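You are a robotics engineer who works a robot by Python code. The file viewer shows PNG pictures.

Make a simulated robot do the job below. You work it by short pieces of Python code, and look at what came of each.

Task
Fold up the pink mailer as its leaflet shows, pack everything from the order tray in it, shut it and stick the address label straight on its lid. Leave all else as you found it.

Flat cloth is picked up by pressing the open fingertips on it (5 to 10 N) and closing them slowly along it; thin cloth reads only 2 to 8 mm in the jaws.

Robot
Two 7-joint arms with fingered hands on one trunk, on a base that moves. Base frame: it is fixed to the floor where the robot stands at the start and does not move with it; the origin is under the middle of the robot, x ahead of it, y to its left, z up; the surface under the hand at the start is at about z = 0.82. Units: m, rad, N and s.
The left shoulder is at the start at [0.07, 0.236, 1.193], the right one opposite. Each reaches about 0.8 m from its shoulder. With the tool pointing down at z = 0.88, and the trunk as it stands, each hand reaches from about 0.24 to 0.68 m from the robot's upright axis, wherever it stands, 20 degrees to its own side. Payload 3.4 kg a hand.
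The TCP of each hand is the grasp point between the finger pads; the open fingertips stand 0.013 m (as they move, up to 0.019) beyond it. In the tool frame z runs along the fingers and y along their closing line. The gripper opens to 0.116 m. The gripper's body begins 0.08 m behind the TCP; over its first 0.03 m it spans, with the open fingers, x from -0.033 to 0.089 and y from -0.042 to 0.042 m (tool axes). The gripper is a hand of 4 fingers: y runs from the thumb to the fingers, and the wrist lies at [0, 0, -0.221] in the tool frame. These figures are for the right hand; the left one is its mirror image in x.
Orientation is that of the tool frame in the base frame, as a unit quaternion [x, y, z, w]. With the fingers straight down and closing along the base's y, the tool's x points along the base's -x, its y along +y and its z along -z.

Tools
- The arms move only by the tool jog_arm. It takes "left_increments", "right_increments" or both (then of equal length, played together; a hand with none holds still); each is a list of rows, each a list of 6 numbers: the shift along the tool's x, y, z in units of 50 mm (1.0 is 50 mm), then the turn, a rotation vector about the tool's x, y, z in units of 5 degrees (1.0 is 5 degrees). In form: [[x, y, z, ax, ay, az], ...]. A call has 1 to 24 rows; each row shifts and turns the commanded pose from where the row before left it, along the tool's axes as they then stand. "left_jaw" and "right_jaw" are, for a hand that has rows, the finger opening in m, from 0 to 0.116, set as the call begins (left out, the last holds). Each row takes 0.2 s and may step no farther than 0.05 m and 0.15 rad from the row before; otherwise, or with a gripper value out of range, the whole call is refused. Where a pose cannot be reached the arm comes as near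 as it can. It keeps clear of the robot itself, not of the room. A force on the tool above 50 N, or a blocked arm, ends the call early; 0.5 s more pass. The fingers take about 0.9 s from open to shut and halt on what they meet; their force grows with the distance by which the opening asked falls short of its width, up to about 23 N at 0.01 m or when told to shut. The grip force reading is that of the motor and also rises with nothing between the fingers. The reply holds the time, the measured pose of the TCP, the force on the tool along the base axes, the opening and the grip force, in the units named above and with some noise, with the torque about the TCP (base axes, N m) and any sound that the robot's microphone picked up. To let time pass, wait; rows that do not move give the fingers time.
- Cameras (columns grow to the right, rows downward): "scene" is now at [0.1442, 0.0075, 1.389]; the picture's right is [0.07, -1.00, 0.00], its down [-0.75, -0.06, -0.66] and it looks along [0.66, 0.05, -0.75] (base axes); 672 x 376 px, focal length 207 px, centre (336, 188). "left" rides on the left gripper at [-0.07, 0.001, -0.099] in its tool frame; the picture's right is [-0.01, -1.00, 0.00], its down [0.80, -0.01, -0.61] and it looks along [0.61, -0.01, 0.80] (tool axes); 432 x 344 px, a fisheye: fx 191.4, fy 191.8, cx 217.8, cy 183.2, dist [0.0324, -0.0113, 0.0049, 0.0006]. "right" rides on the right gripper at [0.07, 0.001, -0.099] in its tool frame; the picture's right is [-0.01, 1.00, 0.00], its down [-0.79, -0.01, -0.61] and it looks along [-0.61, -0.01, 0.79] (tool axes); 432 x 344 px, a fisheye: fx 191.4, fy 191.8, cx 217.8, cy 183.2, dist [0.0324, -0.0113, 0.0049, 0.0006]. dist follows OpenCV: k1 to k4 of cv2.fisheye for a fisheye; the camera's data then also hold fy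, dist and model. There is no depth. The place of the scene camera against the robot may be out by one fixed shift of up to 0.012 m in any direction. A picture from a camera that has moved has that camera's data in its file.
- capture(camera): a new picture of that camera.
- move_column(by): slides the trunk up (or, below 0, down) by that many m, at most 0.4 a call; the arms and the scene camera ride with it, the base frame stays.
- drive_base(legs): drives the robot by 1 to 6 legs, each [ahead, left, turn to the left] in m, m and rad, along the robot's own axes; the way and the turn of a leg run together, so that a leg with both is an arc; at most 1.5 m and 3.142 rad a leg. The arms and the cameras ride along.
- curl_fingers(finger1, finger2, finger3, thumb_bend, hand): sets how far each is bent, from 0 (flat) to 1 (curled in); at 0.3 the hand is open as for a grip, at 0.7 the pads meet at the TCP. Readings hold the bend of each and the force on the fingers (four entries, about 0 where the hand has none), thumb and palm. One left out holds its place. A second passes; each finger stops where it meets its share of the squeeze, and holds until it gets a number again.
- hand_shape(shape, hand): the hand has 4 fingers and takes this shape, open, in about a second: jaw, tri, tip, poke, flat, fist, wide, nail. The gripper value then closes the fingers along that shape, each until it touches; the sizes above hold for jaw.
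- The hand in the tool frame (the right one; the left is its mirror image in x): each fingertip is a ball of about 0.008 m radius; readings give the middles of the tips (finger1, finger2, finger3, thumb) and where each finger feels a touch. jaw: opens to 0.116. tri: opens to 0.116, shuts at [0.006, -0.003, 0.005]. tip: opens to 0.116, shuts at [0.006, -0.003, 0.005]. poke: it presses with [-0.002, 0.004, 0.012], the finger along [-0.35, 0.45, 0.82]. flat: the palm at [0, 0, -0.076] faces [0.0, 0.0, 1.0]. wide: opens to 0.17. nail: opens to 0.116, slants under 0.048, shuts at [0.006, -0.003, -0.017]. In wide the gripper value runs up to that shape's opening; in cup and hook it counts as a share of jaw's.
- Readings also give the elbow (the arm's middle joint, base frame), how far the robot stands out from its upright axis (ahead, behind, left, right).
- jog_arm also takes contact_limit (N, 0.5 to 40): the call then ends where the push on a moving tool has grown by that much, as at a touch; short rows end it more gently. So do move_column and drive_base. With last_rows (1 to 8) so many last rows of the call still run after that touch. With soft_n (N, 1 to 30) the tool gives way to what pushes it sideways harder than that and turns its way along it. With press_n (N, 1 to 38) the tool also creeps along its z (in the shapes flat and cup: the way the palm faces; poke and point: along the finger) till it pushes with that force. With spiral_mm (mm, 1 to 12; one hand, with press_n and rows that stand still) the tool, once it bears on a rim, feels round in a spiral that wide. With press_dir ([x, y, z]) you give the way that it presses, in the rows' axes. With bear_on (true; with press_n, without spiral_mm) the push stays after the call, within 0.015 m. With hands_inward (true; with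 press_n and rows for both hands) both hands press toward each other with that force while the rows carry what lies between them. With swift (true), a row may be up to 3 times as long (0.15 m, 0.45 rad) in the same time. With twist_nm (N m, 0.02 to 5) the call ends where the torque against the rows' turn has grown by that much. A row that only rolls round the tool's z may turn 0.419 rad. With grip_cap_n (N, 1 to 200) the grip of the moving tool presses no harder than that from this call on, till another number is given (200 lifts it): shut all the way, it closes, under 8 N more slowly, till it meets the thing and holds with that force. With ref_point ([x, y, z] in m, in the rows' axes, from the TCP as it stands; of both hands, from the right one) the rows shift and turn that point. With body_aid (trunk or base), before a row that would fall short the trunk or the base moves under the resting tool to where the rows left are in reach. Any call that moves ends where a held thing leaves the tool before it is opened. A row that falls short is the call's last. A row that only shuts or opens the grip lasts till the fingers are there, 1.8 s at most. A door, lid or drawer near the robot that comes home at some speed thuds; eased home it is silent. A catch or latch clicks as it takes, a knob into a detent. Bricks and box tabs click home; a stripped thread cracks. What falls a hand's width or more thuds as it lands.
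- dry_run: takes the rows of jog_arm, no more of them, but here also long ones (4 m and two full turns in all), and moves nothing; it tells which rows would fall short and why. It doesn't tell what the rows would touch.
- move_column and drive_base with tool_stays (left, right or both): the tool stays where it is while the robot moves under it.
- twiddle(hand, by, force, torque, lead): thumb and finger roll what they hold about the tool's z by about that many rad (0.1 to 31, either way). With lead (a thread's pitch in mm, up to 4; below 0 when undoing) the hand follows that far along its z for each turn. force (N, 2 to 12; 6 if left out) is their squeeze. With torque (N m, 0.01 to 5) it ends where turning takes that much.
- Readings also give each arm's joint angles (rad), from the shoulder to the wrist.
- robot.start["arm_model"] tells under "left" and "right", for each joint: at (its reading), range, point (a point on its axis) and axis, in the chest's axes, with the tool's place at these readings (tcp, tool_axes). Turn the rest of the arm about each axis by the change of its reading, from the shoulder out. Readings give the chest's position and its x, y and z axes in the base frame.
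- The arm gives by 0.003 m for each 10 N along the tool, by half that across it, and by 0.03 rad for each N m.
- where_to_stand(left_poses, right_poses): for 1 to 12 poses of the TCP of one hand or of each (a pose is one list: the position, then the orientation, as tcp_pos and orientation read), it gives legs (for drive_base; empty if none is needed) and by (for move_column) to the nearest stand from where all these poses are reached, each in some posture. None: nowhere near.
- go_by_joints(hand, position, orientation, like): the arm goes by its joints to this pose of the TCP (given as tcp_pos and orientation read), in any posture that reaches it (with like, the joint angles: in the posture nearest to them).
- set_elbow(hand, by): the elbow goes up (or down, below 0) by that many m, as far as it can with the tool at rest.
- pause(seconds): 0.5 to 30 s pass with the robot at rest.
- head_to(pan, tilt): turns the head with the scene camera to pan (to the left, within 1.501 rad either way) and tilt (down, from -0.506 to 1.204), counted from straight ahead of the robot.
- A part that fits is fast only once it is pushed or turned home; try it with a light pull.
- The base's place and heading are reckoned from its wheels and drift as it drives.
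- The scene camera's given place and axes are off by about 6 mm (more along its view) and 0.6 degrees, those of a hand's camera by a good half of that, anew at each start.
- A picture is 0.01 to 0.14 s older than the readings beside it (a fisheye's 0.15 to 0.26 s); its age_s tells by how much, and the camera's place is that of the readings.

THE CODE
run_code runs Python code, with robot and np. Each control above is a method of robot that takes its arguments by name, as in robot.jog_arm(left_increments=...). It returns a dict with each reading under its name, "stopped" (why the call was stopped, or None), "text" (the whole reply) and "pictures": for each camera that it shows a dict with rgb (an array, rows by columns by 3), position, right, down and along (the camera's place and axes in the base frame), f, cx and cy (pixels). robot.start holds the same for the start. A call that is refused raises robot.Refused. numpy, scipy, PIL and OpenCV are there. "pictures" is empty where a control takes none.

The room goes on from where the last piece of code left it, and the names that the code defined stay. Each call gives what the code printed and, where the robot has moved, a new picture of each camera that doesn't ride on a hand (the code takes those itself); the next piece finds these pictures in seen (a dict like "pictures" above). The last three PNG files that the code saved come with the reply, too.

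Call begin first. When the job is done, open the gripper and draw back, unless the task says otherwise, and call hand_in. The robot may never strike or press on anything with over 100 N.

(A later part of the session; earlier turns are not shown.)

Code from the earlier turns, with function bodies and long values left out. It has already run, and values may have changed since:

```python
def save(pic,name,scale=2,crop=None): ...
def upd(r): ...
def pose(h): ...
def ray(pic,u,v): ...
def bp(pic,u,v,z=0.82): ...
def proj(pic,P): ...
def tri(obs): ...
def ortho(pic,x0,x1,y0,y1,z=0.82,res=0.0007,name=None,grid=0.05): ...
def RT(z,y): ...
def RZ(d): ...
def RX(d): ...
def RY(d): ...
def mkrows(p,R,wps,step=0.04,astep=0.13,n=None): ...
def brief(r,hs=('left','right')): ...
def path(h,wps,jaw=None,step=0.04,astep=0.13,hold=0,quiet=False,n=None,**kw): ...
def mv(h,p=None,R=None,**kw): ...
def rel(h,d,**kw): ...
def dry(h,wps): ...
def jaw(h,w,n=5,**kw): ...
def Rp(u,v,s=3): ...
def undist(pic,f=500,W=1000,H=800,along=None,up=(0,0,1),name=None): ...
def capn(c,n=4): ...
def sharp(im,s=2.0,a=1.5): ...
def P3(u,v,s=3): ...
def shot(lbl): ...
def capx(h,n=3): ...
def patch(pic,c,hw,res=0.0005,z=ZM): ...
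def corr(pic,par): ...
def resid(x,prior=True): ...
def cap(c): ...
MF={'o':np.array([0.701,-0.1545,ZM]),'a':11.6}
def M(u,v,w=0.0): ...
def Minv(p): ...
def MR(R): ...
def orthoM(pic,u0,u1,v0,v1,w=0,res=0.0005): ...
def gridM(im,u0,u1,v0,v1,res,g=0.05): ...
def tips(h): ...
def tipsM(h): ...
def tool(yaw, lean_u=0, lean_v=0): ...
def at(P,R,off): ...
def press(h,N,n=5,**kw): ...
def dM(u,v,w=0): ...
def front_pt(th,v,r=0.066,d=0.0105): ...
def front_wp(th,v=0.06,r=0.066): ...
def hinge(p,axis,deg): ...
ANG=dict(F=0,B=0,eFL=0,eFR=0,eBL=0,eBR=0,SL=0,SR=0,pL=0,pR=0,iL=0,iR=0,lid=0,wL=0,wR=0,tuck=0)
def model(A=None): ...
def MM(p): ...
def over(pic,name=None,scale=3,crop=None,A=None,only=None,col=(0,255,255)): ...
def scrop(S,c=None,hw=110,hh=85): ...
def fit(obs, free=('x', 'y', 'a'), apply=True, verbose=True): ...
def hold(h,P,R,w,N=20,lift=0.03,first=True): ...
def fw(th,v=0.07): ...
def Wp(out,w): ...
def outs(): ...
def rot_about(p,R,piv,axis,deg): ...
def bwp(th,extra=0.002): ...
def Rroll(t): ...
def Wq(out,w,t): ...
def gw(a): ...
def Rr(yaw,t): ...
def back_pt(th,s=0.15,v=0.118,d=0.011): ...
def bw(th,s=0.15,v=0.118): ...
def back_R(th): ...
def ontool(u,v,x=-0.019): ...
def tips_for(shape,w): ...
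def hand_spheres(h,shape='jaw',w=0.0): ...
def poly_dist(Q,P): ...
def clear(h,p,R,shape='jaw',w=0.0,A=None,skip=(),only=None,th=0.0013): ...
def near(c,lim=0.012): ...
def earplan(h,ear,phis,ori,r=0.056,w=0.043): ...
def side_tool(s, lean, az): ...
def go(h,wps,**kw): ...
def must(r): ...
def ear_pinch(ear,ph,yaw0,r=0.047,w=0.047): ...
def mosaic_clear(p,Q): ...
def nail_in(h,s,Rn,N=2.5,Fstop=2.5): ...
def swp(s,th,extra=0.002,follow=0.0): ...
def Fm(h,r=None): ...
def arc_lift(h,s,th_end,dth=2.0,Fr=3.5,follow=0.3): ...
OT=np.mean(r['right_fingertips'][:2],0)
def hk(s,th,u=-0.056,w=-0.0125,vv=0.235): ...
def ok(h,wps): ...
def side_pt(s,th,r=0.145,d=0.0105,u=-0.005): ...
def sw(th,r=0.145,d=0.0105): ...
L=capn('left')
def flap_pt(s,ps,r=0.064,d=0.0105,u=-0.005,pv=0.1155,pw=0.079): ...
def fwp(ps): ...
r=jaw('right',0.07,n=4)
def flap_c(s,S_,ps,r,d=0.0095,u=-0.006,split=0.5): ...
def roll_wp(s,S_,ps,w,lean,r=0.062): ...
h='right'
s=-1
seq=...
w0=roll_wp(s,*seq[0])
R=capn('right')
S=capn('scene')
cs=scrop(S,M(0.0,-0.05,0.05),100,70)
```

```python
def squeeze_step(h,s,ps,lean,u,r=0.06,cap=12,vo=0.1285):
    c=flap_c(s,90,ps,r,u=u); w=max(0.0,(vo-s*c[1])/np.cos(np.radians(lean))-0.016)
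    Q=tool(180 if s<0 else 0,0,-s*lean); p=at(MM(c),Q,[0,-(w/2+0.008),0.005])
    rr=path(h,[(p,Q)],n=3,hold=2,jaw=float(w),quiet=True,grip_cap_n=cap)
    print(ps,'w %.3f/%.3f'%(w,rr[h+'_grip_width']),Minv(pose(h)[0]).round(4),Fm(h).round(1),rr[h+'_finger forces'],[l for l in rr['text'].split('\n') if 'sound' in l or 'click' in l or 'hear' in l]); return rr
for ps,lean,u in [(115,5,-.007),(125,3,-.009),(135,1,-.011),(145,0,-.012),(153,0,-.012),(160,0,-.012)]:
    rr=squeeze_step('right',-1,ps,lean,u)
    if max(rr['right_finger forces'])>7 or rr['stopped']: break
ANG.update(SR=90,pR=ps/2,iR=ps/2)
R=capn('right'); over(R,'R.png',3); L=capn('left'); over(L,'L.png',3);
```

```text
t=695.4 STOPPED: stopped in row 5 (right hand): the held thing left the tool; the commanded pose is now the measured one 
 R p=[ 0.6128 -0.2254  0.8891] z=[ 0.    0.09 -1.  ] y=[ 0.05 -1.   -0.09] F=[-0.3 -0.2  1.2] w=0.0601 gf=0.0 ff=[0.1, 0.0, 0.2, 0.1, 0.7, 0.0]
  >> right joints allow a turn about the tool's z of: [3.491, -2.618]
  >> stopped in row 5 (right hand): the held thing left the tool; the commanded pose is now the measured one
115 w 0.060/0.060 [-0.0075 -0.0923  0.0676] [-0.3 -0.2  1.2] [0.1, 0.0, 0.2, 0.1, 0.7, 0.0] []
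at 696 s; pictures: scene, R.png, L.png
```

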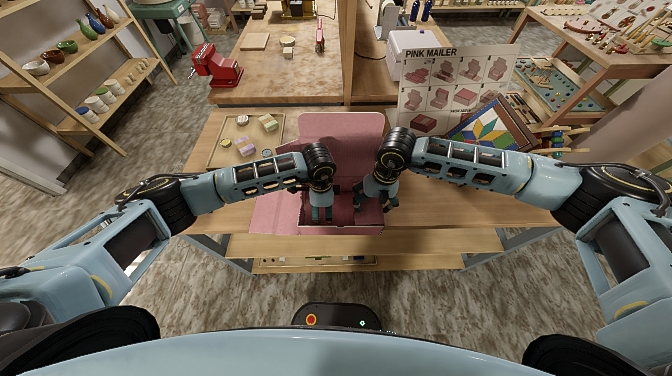

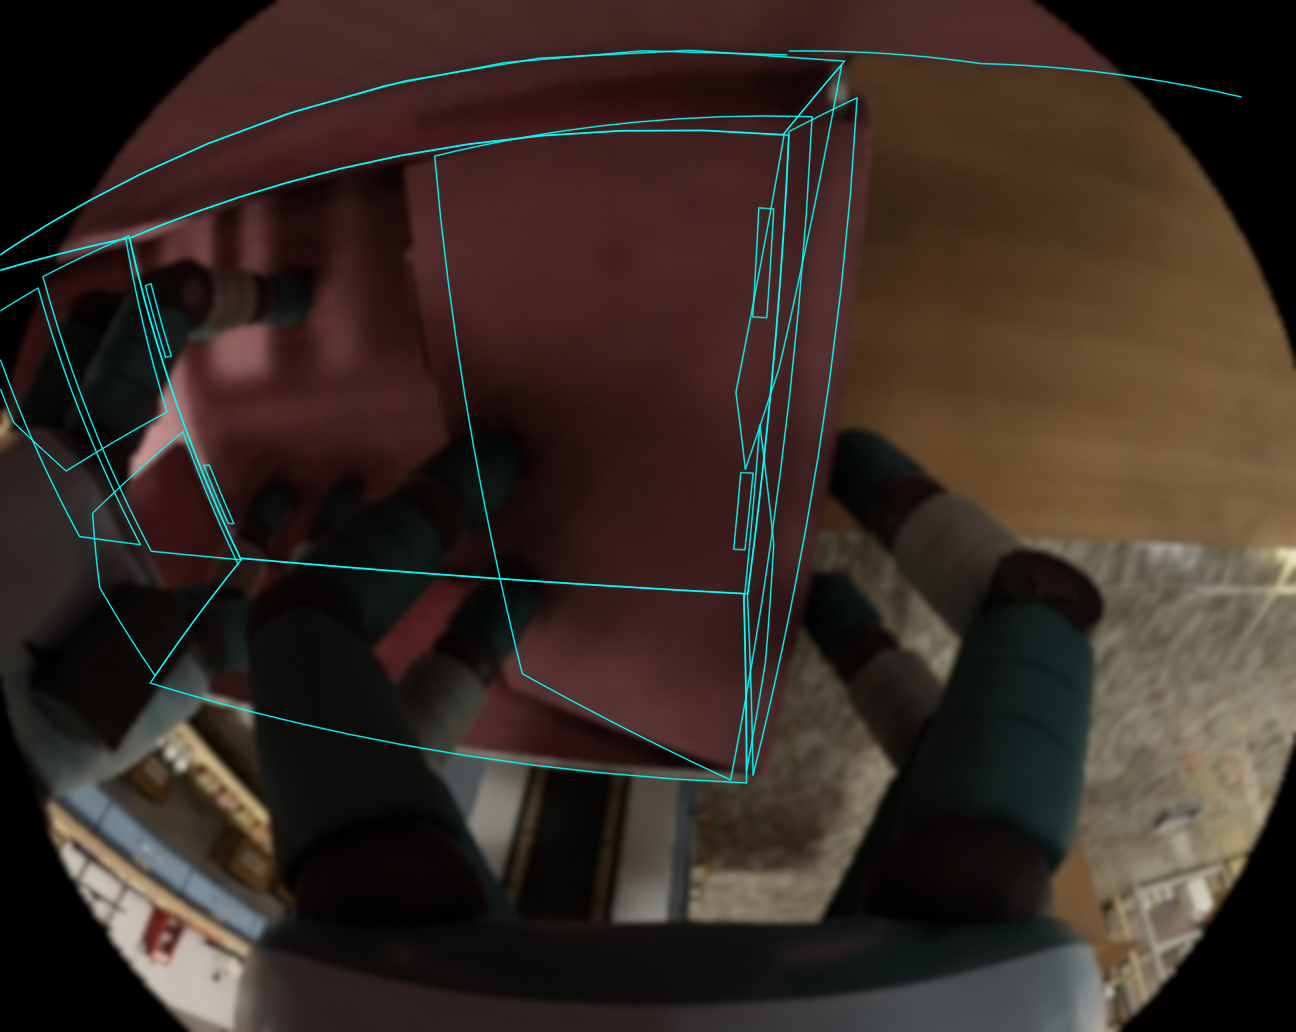

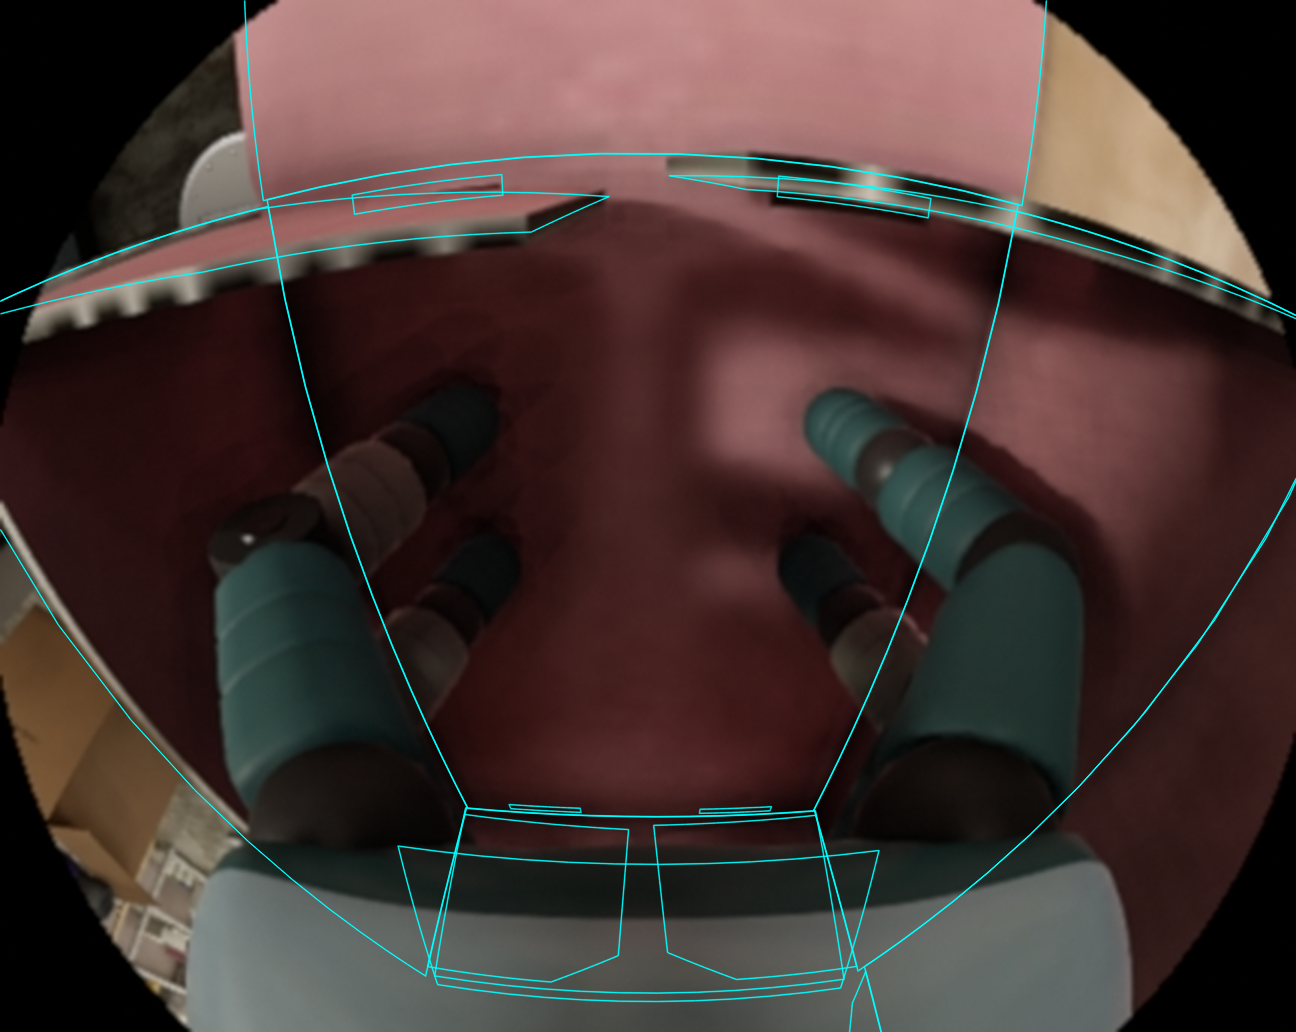

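```python
for ps,lean,u in [(125,3,-.009),(135,1,-.011),(145,0,-.012),(153,0,-.012),(160,0,-.012)]:
    rr=squeeze_step('right',-1,ps,lean,u)
    if max(rr['right_finger forces'])>7 or (rr['stopped'] and 'held thing' not in rr['stopped']): break
ANG.update(SR=90,pR=ps/2,iR=ps/2)
R=capn('right'); over(R,'R.png',3); S=capn('scene'); cs=scrop(S,M(0.0,-0.05,0.05),100,70); over(S,'S.png',6,cs);
```

```text
125 w 0.056/0.056 [-0.0098 -0.093   0.0575] [ 0.4 -0.4  2. ] [0.2, 0.3, 0.3, 0.1, 1.2, 0.0] []
135 w 0.051/0.051 [-0.0099 -0.0959  0.0486] [ 0.4 -0.1  2.3] [0.2, 0.1, 0.3, 0.0, 1.4, 0.0] []
145 w 0.044/0.046 [-0.0119 -0.0992  0.0398] [-0.5 -0.4  1.8] [0.3, 0.5, 0.1, 0.1, 1.4, 0.1] []
153 w 0.037/0.034 [-0.012  -0.1039  0.0356] [ 0.8 -7.3  0. ] [4.7, 5.3, 1.6, 0.1, 0.8, 0.1] []
160 w 0.031/0.035 [-0.011  -0.1035  0.0313] [-0.1 -3.9  3. ] [2.2, 2.7, 0.3, 0.1, 1.0, 0.0] []
at 704 s; pictures: scene, R.png, S.png
```

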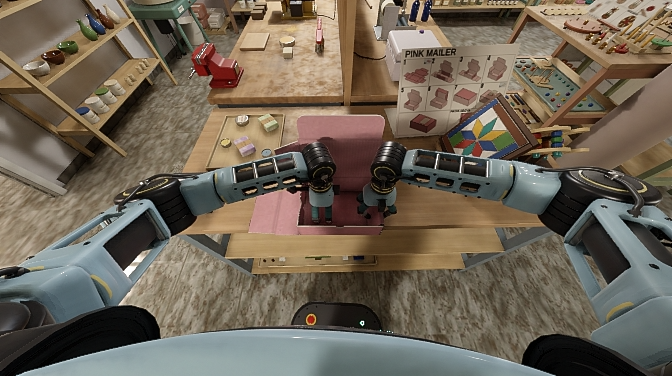

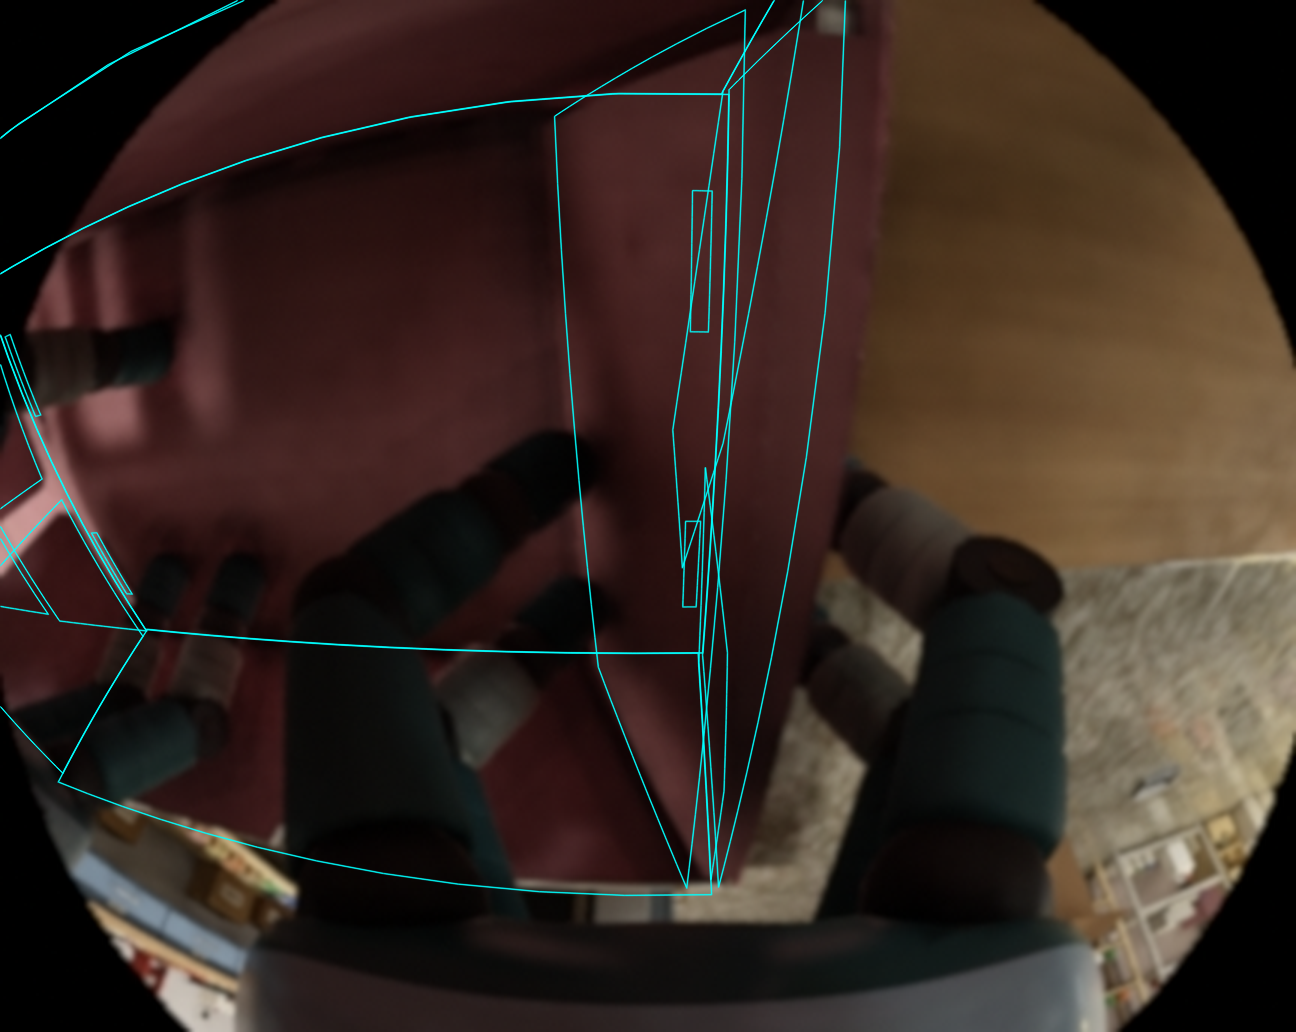

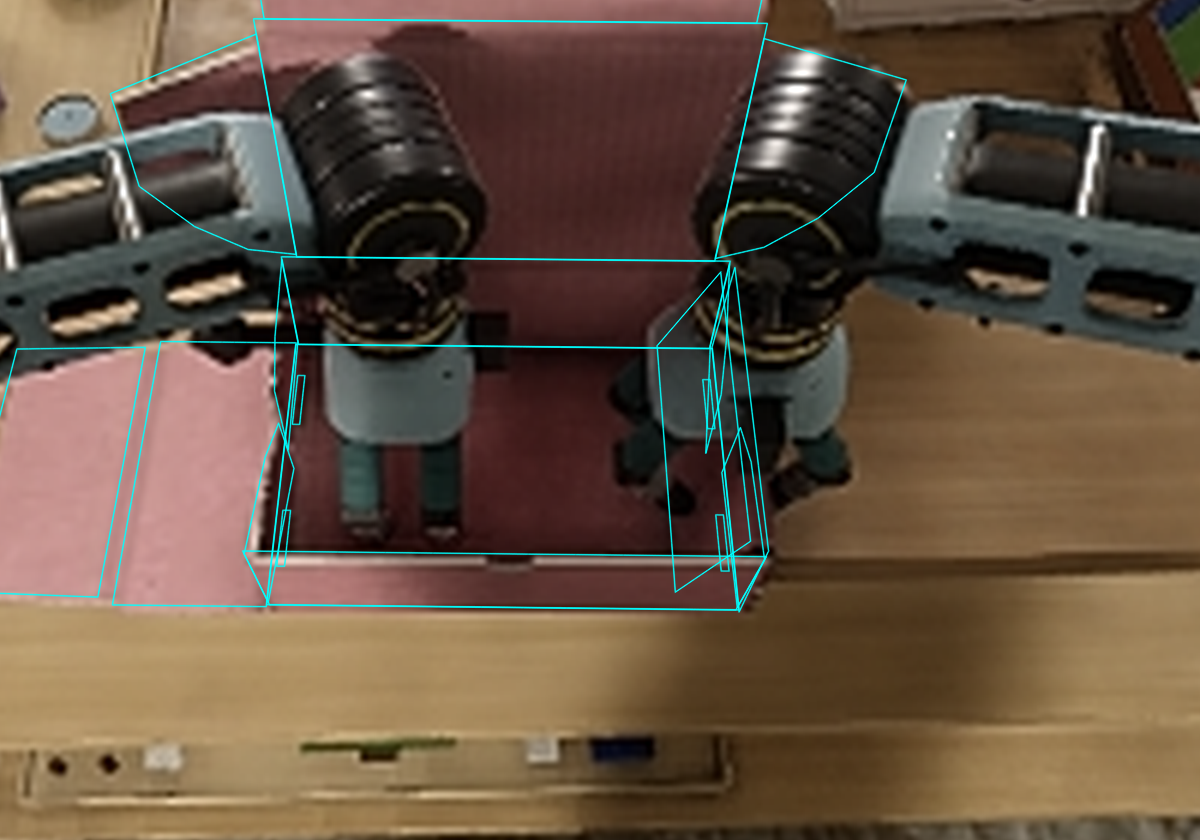

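```python
print(ANG, MF)
S=capn('scene',3); L=capn('left',2); Rr=capn('right',2)
save(S,'s.png',2); save(L,'l.png',2); save(Rr,'r.png',2)
```

```text
{'F': np.float64(86.99421417617607), 'B': np.float64(84.9539948542738), 'eFL': 95, 'eFR': np.float64(91.32733326332405), 'eBL': 92, 'eBR': np.float64(97.48699222994688), 'SL': 0, 'SR': 90, 'pL': 0, 'pR': 80.0, 'iL': 0, 'iR': 80.0, 'lid': 0, 'wL': 12, 'wR': 0, 'tuck': 0} {'o': array([ 0.6164, -0.1329,  0.8215]), 'a': np.float64(2.419792053333418)}
at 704 s; pictures: s.png, l.png, r.png
```

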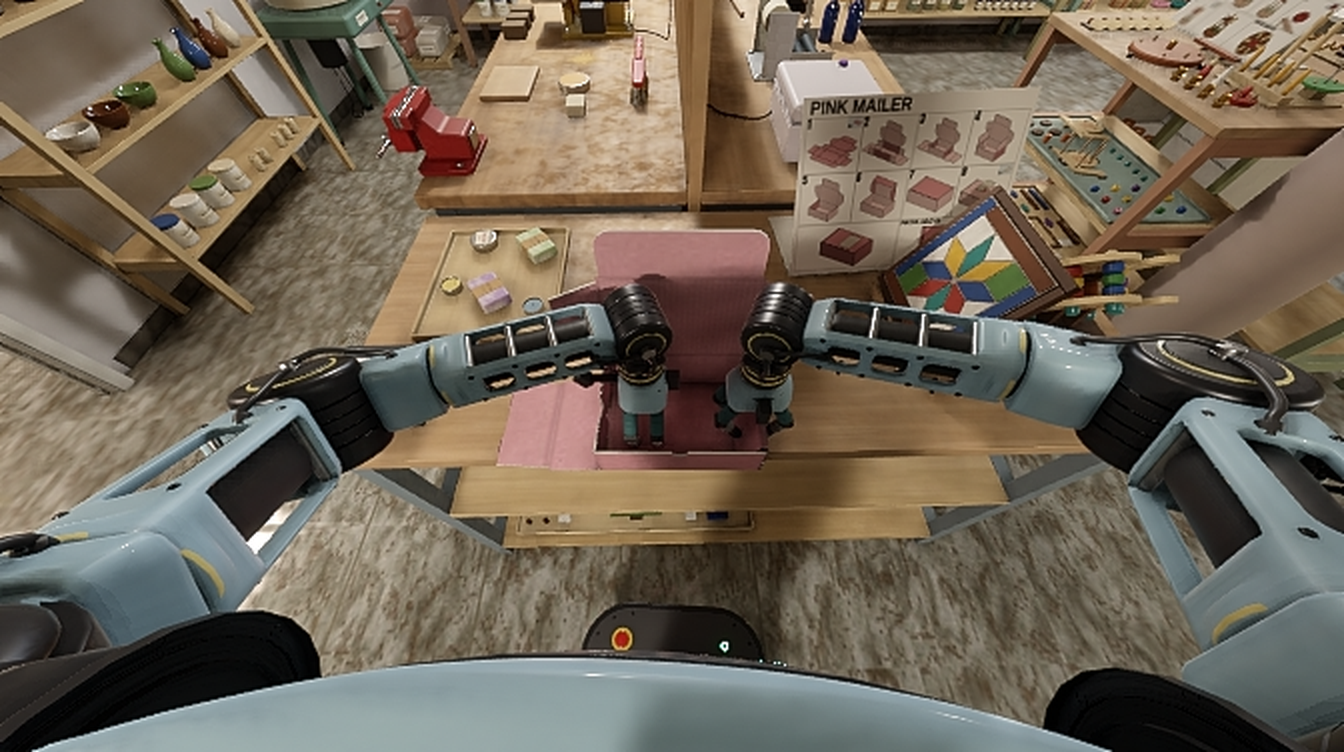

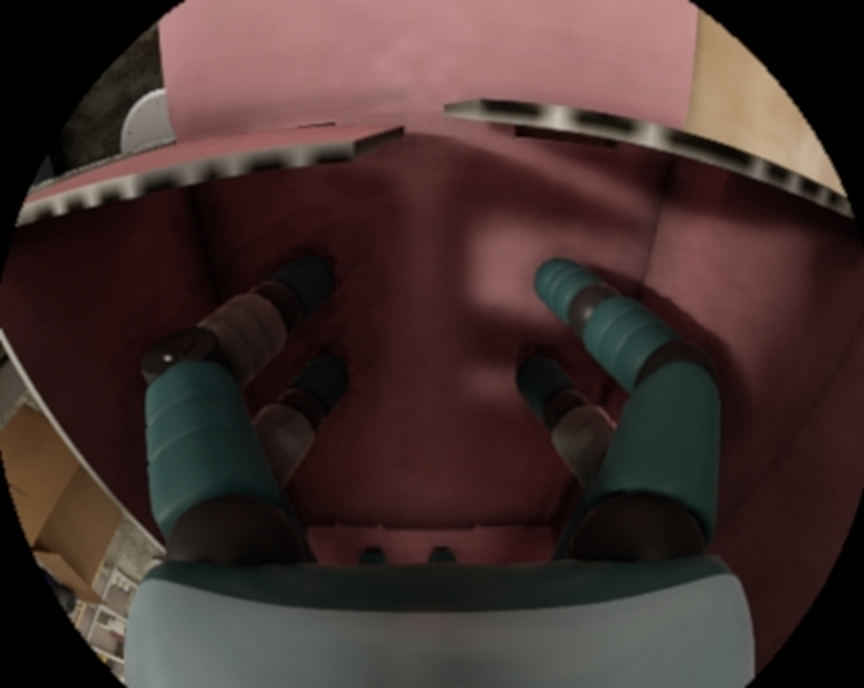

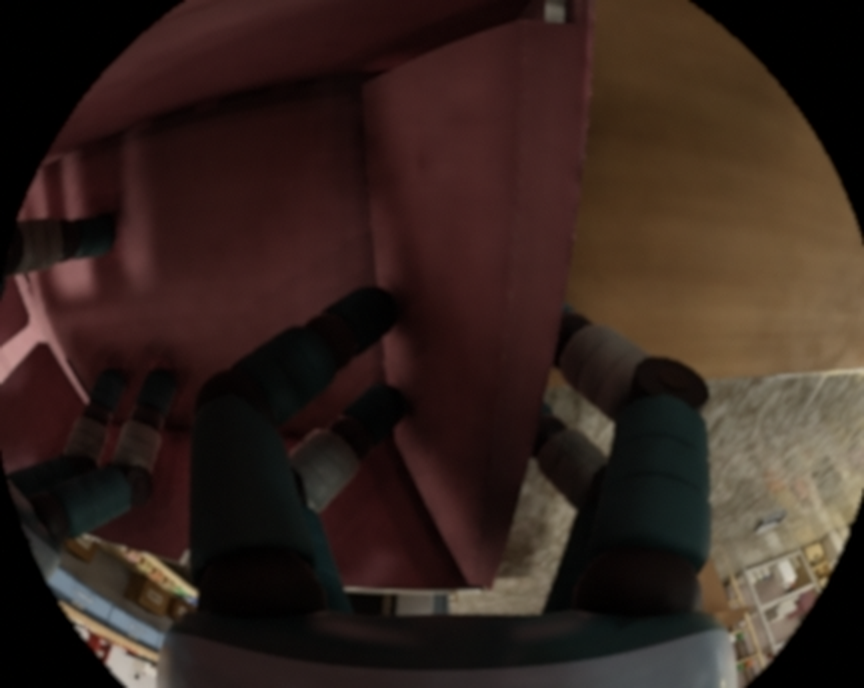

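```python
for ps in (167,174,180):
    rr=squeeze_step('right',-1,ps,0,-.012,vo=0.131)
    brief(rr,('right',))
    if rr['stopped']: print('stop',rr['stopped'])
print(tipsM('right'))
Rr=capn('right',2); L=capn('left',2)
save(L,'l.png',2); save(Rr,'r.png',2)
```

```text
167 w 0.027/0.031 [-0.0121 -0.1091  0.0273] [ 1.2 -2.7  7.4] [4.0, 5.0, 4.0, 0.0, 3.2, 0.0] []
t=705.8 
 R p=[ 0.6089 -0.2424  0.8488] z=[ 0.01  0.   -1.  ] y=[ 0.04 -1.    0.  ] F=[ 1.3 -2.6  7.4] w=0.0308 gf=8.6 ff=[4.0, 5.0, 4.0, 0.0, 3.2, 0.0]
  >> right joints allow a turn about the tool's z of: [4.014, -2.618]
174 w 0.020/0.031 [-0.0115 -0.1097  0.0264] [ 1.2  1.4 13. ] [6.3, 7.1, 8.9, 0.0, 8.1, 0.0] []
t=707.0 
 R p=[ 0.6095 -0.243   0.8479] z=[ 0.  0. -1.] y=[ 0.04 -1.   -0.  ] F=[ 1.1  1.4 13. ] w=0.0310 gf=11.8 ff=[6.3, 7.1, 8.9, 0.0, 8.1, 0.0]
  >> right joints allow a turn about the tool's z of: [4.014, -2.618]
180 w 0.014/0.032 [-0.0136 -0.1135  0.0263] [ 1.7  9.6 23.9] [5.5, 6.6, 12.8, 0.1, 13.8, 0.0] []
t=708.6 
 R p=[ 0.6076 -0.2469  0.8478] z=[ 0.    0.01 -1.  ] y=[ 0.04 -1.   -0.01] F=[ 1.3  9.7 23.9] w=0.0321 gf=11.6 ff=[5.5, 6.6, 12.8, 0.1, 13.8, 0.0]
  >> right joints allow a turn about the tool's z of: [4.014, -2.618]
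[[ 0.0044 -0.1287  0.0243]
 [-0.033  -0.1281  0.0239]
 [-0.0329 -0.0933  0.0244]
 [ 0.0055 -0.0925  0.0234]]
at 709 s; pictures: scene, l.png, r.png
```

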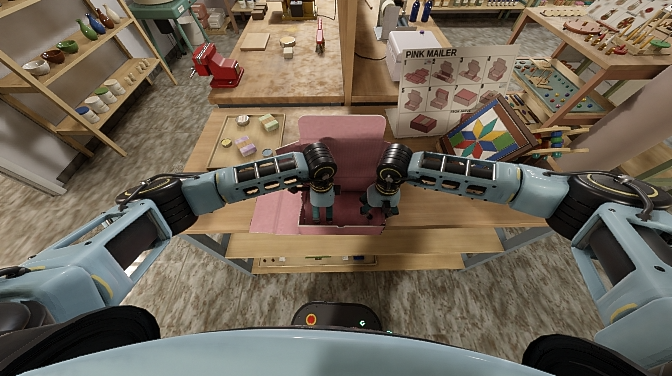

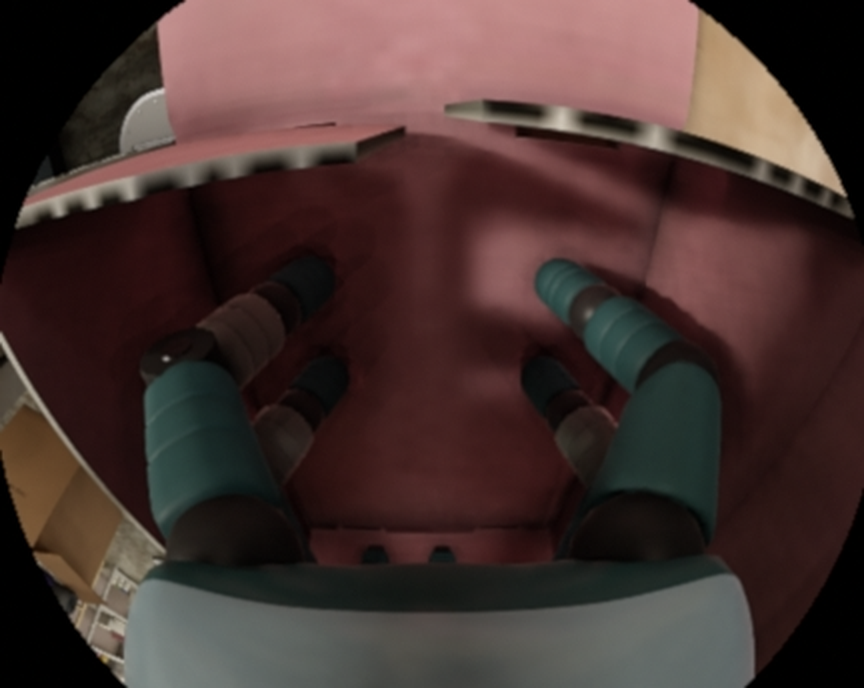

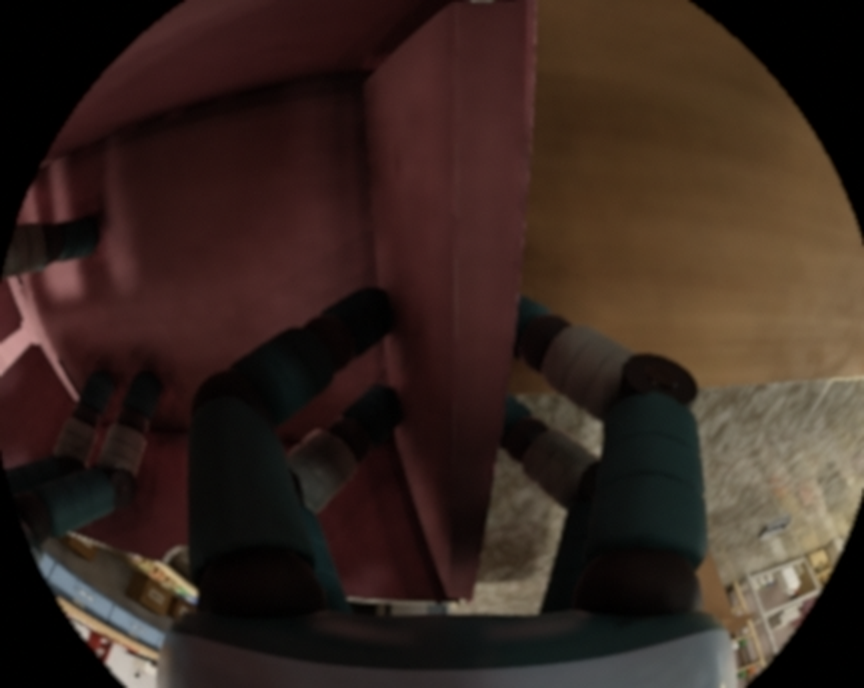

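```python
print(rr['text'])
L=capn('left',4)
im=np.clip(L['rgb'].astype(float)*2.2,0,255)
save(im,'l.png',8,(140,235,300,295))
Rr=capn('right',4)
save(np.clip(Rr['rgb'].astype(float)*2.2,0,255),'r.png',3,(60,0,400,320))
```

```text
clock: 708.6
left_tcp_pos: [0.6151, -0.0845, 0.836]
left_orientation: [0.721, -0.692, 0.002, -0.001]
left_ft_force: [2.8, -5.2, 26.3]
left_mean force: [2.32, -4.92, 25.14]
left_still pressing with: 26
left_moment: [0.35, 0.19, -0.08]
left_grip_width: 0.0599
left_grip_force: 0.1
left_shape: jaw
left_bend: [0.5, 0.5, 0.49, 0.49]
left_finger forces: [13.9, 2.3, 0.4, 0.0, 10.0, 0.0]
left_fingertips: [[-0.0189, 0.0364, 0.0052], [0.0194, 0.0372, 0.0048], [0.0189, -0.0391, 0.0056], [-0.0188, -0.0381, 0.0058]]
left_touch: [[-0.0191, 0.0408, 0.0137], [0.0186, 0.041, 0.0128], [0.0185, -0.0422, 0.0128], [-0.0194, -0.0419, 0.0136]]
left_joint angles: [0.935, 0.426, -1.36, 1.641, -2.147, 1.538, 1.206]
left_elbow: [0.4774, 0.186, 1.0846]
right_tcp_pos: [0.6076, -0.2469, 0.8478]
right_orientation: [1.0, 0.021, 0.002, -0.006]
right_ft_force: [1.3, 9.7, 23.9]
right_mean force: [1.45, 10.08, 22.98]
right_moment: [0.33, 0.05, 0.03]
right_grip_width: 0.0321
right_grip_force: 11.6
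right_shape: jaw
right_bend: [0.66, 0.66, 0.62, 0.59]
right_finger forces: [5.5, 6.6, 12.8, 0.1, 13.8, 0.0]
right_fingertips: [[0.018, 0.0152, 0.0019], [-0.0194, 0.0146, 0.0021], [-0.0193, -0.0202, 0.0021], [0.0191, -0.021, 0.0032]]
right_touch: [[0.0192, 0.0099, 0.0018], [-0.0186, 0.009, 0.0017], [-0.0185, -0.0162, 0.0044], [0.0189, -0.0156, 0.0033]]
right_joint angles: [1.185, 0.632, -1.632, 1.789, -1.941, 1.351, -0.412]
right_elbow: [0.4776, -0.5136, 1.1418]
right joints allow a turn about the tool's z of: [4.014, -2.618]
trunk travel left (down, up): [-0.738, 0.202]
robot x, y, heading: [0.1875, -0.1383, -0.003]
stands out: [0.515, 0.263, 0.391, 0.436]
chest position: [0.1887, -0.1378, 1.2331]
chest axes: [[1.0, -0.0042, 0.0015], [0.0042, 1.0, -0.0009], [-0.0015, 0.0009, 1.0]]
head pan, tilt: [0.049, 1.0]
at 709 s; pictures: l.png, r.png
```

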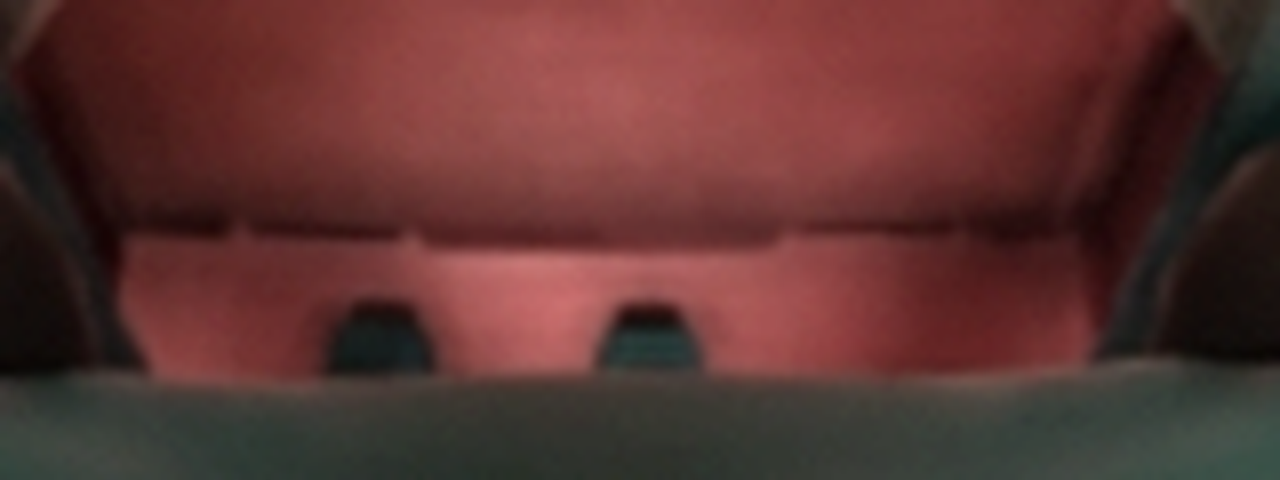

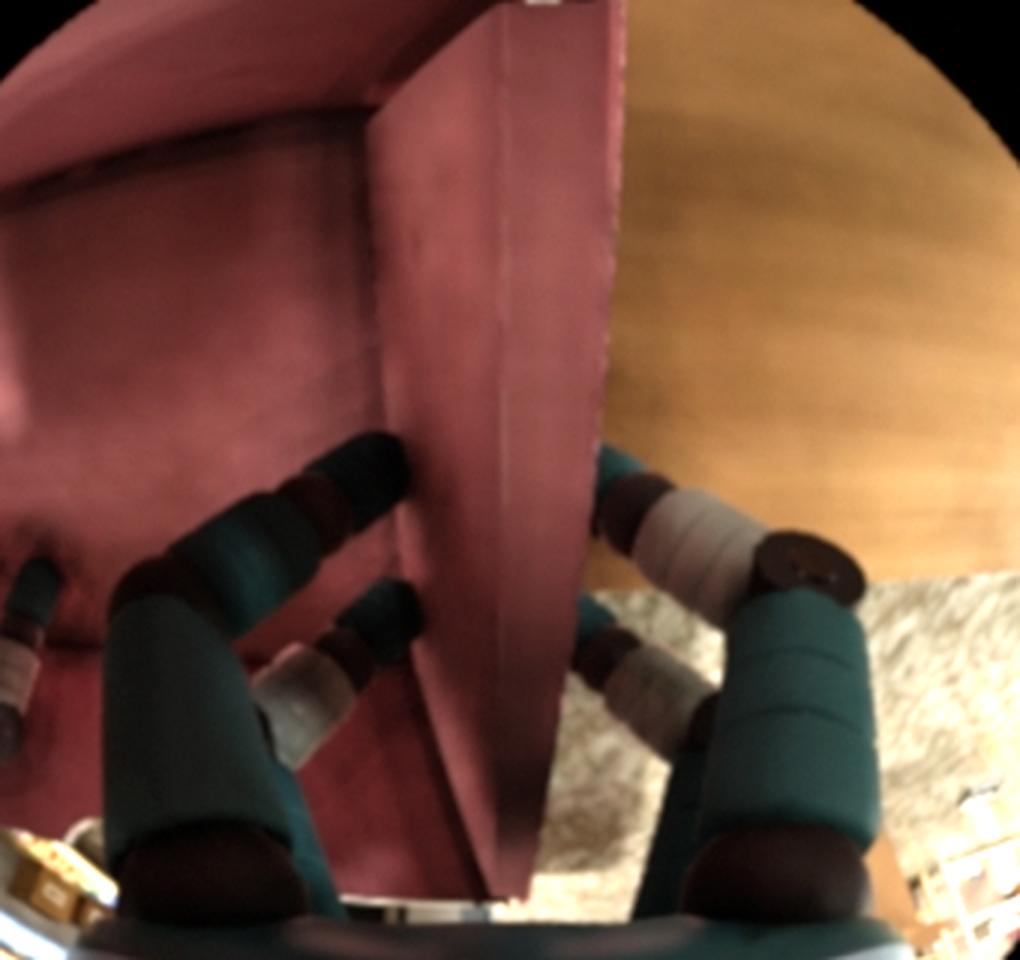

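```python
h='right'
def rep(r,h):
    print(Minv(pose(h)[0]).round(4),'F',Fm(h).round(1),'w',r[h+'_grip_width'],r[h+'_finger forces'],'tips v,w',tipsM(h)[:,1].round(4),tipsM(h)[:,2].round(4),r['stopped'] or '')
    known=('clock','left_','right_','trunk travel','robot x','stands out','chest ','head pan','at ','right joints','left joints')
    for l in r['text'].split('\n'):
        if l.strip() and not l.startswith(known): print('   >>',l)
for i in range(4):
    r=rel(h,dM(0,0.0005,0.003),quiet=True,hold=2); rep(r,h)
    if Fm(h)[2]<-1: break
L=capn('left',4)
save(np.clip(L['rgb'].astype(float)*2.2,0,255),'l.png',8,(140,235,300,295))
Rr=capn('right',4)
save(np.clip(Rr['rgb'].astype(float)*2.2,0,255),'r.png',3,(60,0,400,320))
```

```text
[-0.0136 -0.1136  0.0267] F [ 2.3  9.6 16.7] w 0.0318 [5.2, 6.1, 11.8, 0.1, 13.0, 0.1] tips v,w [-0.1288 -0.1282 -0.0934 -0.0926] [0.0247 0.0244 0.0248 0.0238] 
[-0.0124 -0.1132  0.0267] F [3.8 9.3 9.4] w 0.0316 [4.7, 5.4, 9.9, 0.1, 11.5, 0.0] tips v,w [-0.1284 -0.1277 -0.0923 -0.0922] [0.0247 0.0244 0.0235 0.0237] 
[-0.0124 -0.1132  0.0271] F [3.3 8.1 4.9] w 0.0313 [4.5, 5.0, 8.8, 0.0, 9.8, 0.0] tips v,w [-0.1283 -0.1278 -0.0924 -0.0921] [0.025 0.025 0.024 0.024] 
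[-0.0122 -0.1135  0.0277] F [ 3.6  8.  -0.3] w 0.0305 [3.9, 4.1, 7.5, 0.0, 8.3, 0.0] tips v,w [-0.1287 -0.1281 -0.0927 -0.0921] [0.0256 0.0257 0.0246 0.0244]
at 712 s; pictures: scene, l.png, r.png
```

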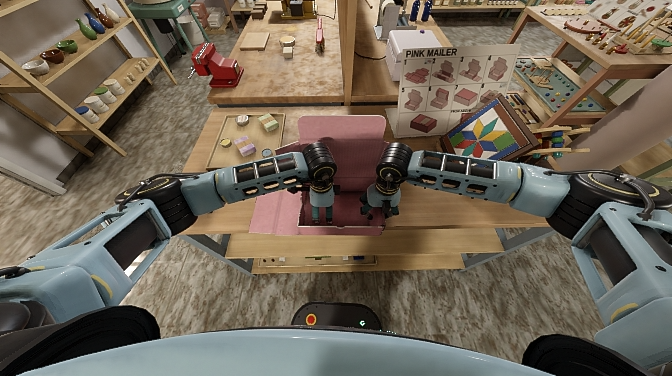

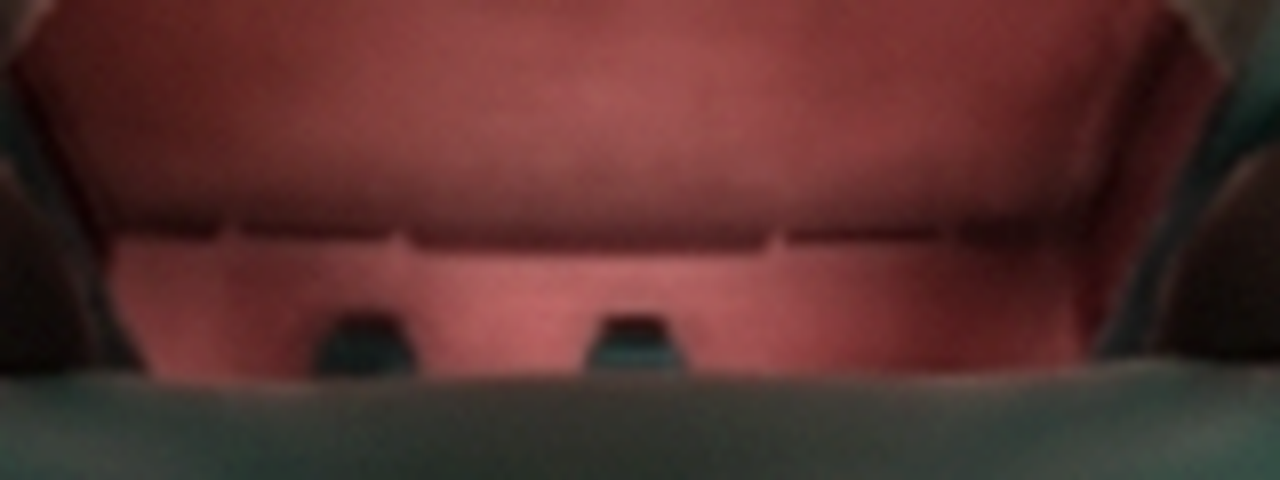

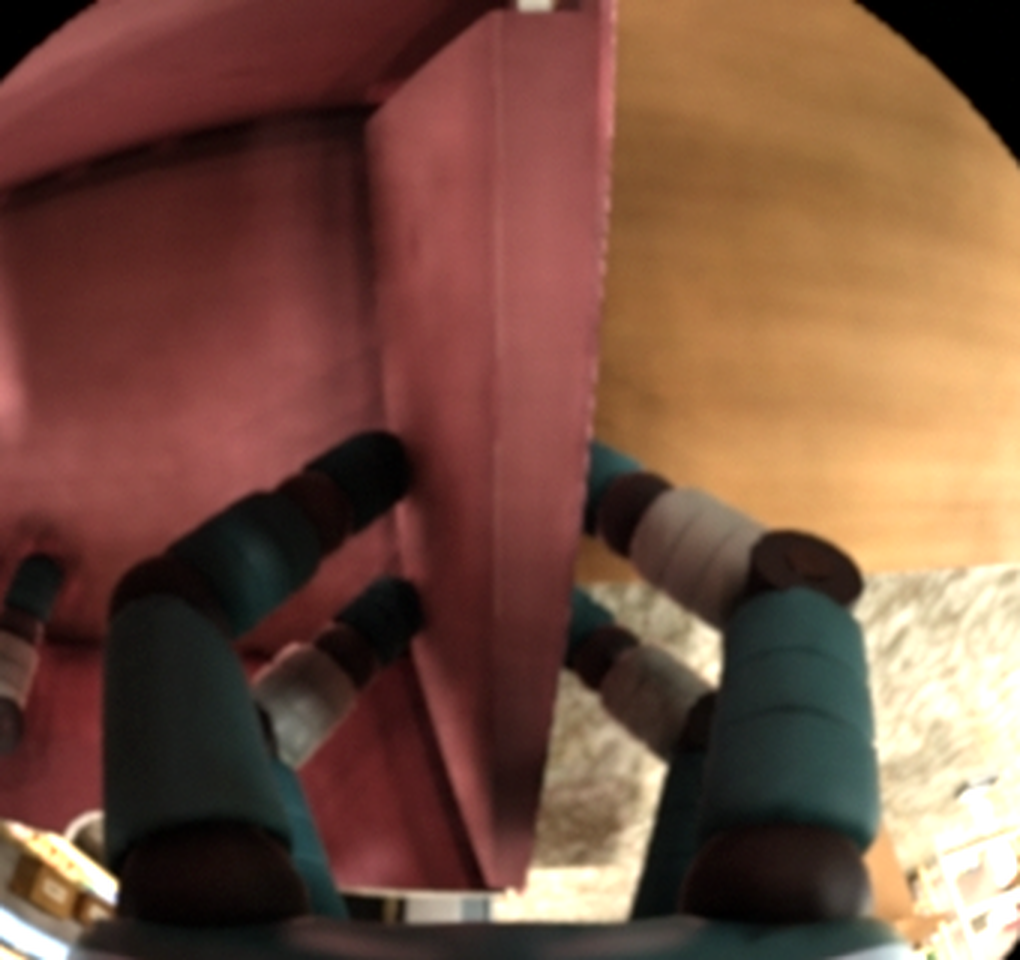

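```python
r=rel(h,dM(0,0.001,0.002),quiet=True,hold=4,jaw=0.004,grip_cap_n=20); rep(r,h); print(r['right_grip_force'])
for i in range(3):
    if r['right_grip_width']<0.02: break
    r=rel(h,dM(0,0.000,0.002),quiet=True,hold=2); rep(r,h)
    if Fm(h)[2]<-7: break
L=capn('left',4)
save(np.clip(L['rgb'].astype(float)*2.2,0,255),'l.png',8,(140,235,300,295))
Rr=capn('right',4)
save(np.clip(Rr['rgb'].astype(float)*2.2,0,255),'r.png',3,(60,0,400,320))
```

```text
[-0.0137 -0.1172  0.0281] F [ 1.4 -4.2 -0.3] w 0.0177 [13.4, 12.7, 11.0, 0.1, 10.8, 0.1] tips v,w [-0.1265 -0.1265 -0.1074 -0.1074] [0.0265 0.0274 0.0275 0.0261] 
20.0
at 713 s; pictures: scene, l.png, r.png
```

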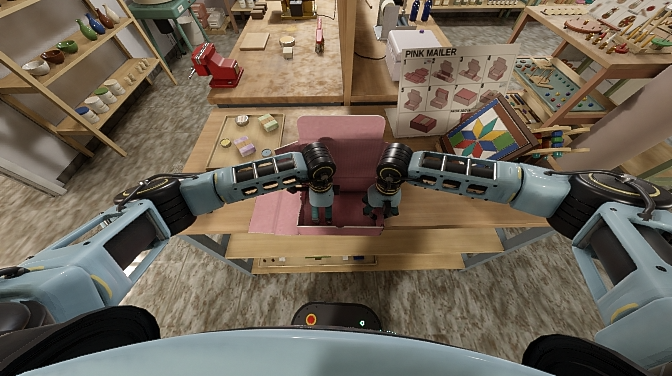

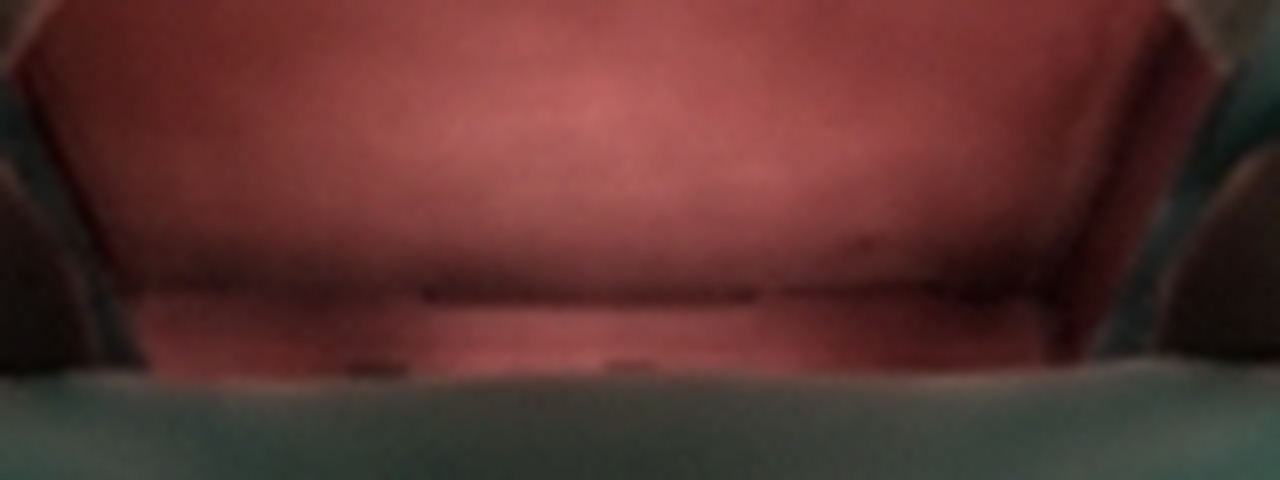

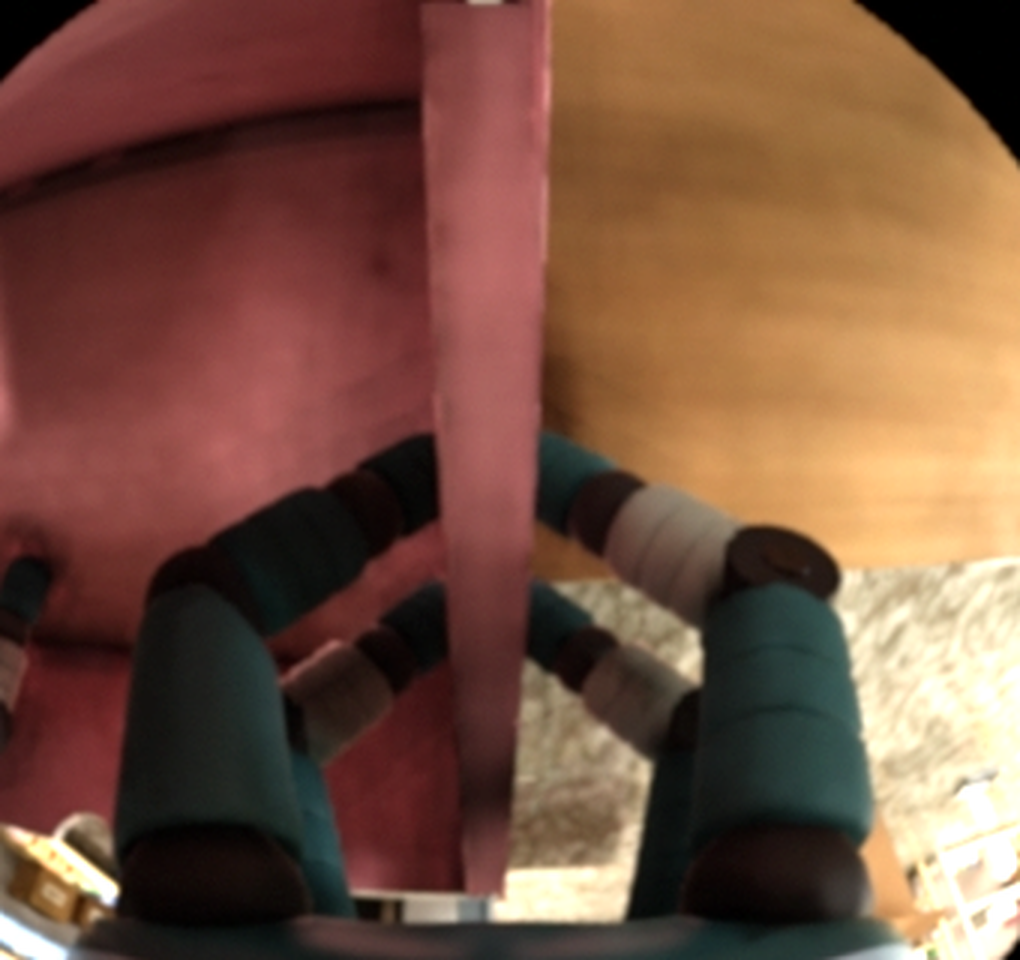

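```python
print(r['text'][-900:]); print([k for k in r.keys() if not k.startswith(('left_','right_'))])
r=rel(h,dM(0,0.001,-0.002),quiet=True,hold=3); rep(r,h)
r=rel(h,dM(0,0.000,-0.002),quiet=True,hold=3); rep(r,h)
print([k for k in r.keys() if not k.startswith(('left_','right_'))])
```

```text
ht_moment: [-0.02, -0.04, -0.03]
right_grip_width: 0.0177
right_grip_force: 20.0
right_shape: jaw
right_bend: [0.7, 0.7, 0.7, 0.65]
right_finger forces: [13.4, 12.7, 11.0, 0.1, 10.8, 0.1]
right_fingertips: [[0.0189, 0.0092, 0.0015], [-0.0188, 0.0094, 0.0008], [-0.0191, -0.0097, 0.0007], [0.0189, -0.0099, 0.0019]]
right_touch: [[0.019, 0.0042, 0.001], [-0.0192, 0.0042, 0.0006], [-0.0187, -0.0056, 0.0005], [0.0189, -0.0055, 0.0011]]
right_joint angles: [1.192, 0.634, -1.632, 1.798, -1.934, 1.374, -0.403]
right_elbow: [0.4772, -0.5162, 1.1428]
right joints allow a turn about the tool's z of: [4.014, -2.618]
trunk travel left (down, up): [-0.738, 0.202]
robot x, y, heading: [0.1875, -0.1384, -0.003]
stands out: [0.515, 0.263, 0.391, 0.439]
chest position: [0.192, -0.1416, 1.2313]
chest axes: [[1.0, -0.0043, -0.0007], [0.0043, 1.0, 0.0013], [0.0007, -0.0013, 1.0]]
head pan, tilt: [0.049, 1.0]
['stopped', 'text', 'clock', "right joints allow a turn about the tool's z of", 'trunk travel left (down, up)', 'robot x, y, heading', 'stands out', 'chest position', 'chest axes', 'head pan, tilt', 'pictures']
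[-0.0136 -0.1171  0.0278] F [-0.6 -5.4  0.3] w 0.0177 [14.0, 13.3, 11.2, 0.1, 10.9, 0.1] tips v,w [-0.1276 -0.1264 -0.1073 -0.1072] [0.027  0.0271 0.0272 0.0271] 
[-0.0136 -0.1171  0.0276] F [ 0.  -6.2  1.7] w 0.0176 [14.8, 14.8, 11.7, 0.0, 11.3, 0.0] tips v,w [-0.1263 -0.1264 -0.1073 -0.1072] [0.0263 0.0269 0.027  0.0269] 
['stopped', 'text', 'clock', "right joints allow a turn about the tool's z of", 'trunk travel left (down, up)', 'robot x, y, heading', 'stands out', 'chest position', 'chest axes', 'head pan, tilt', 'pictures']
at 716 s; pictures: scene
```

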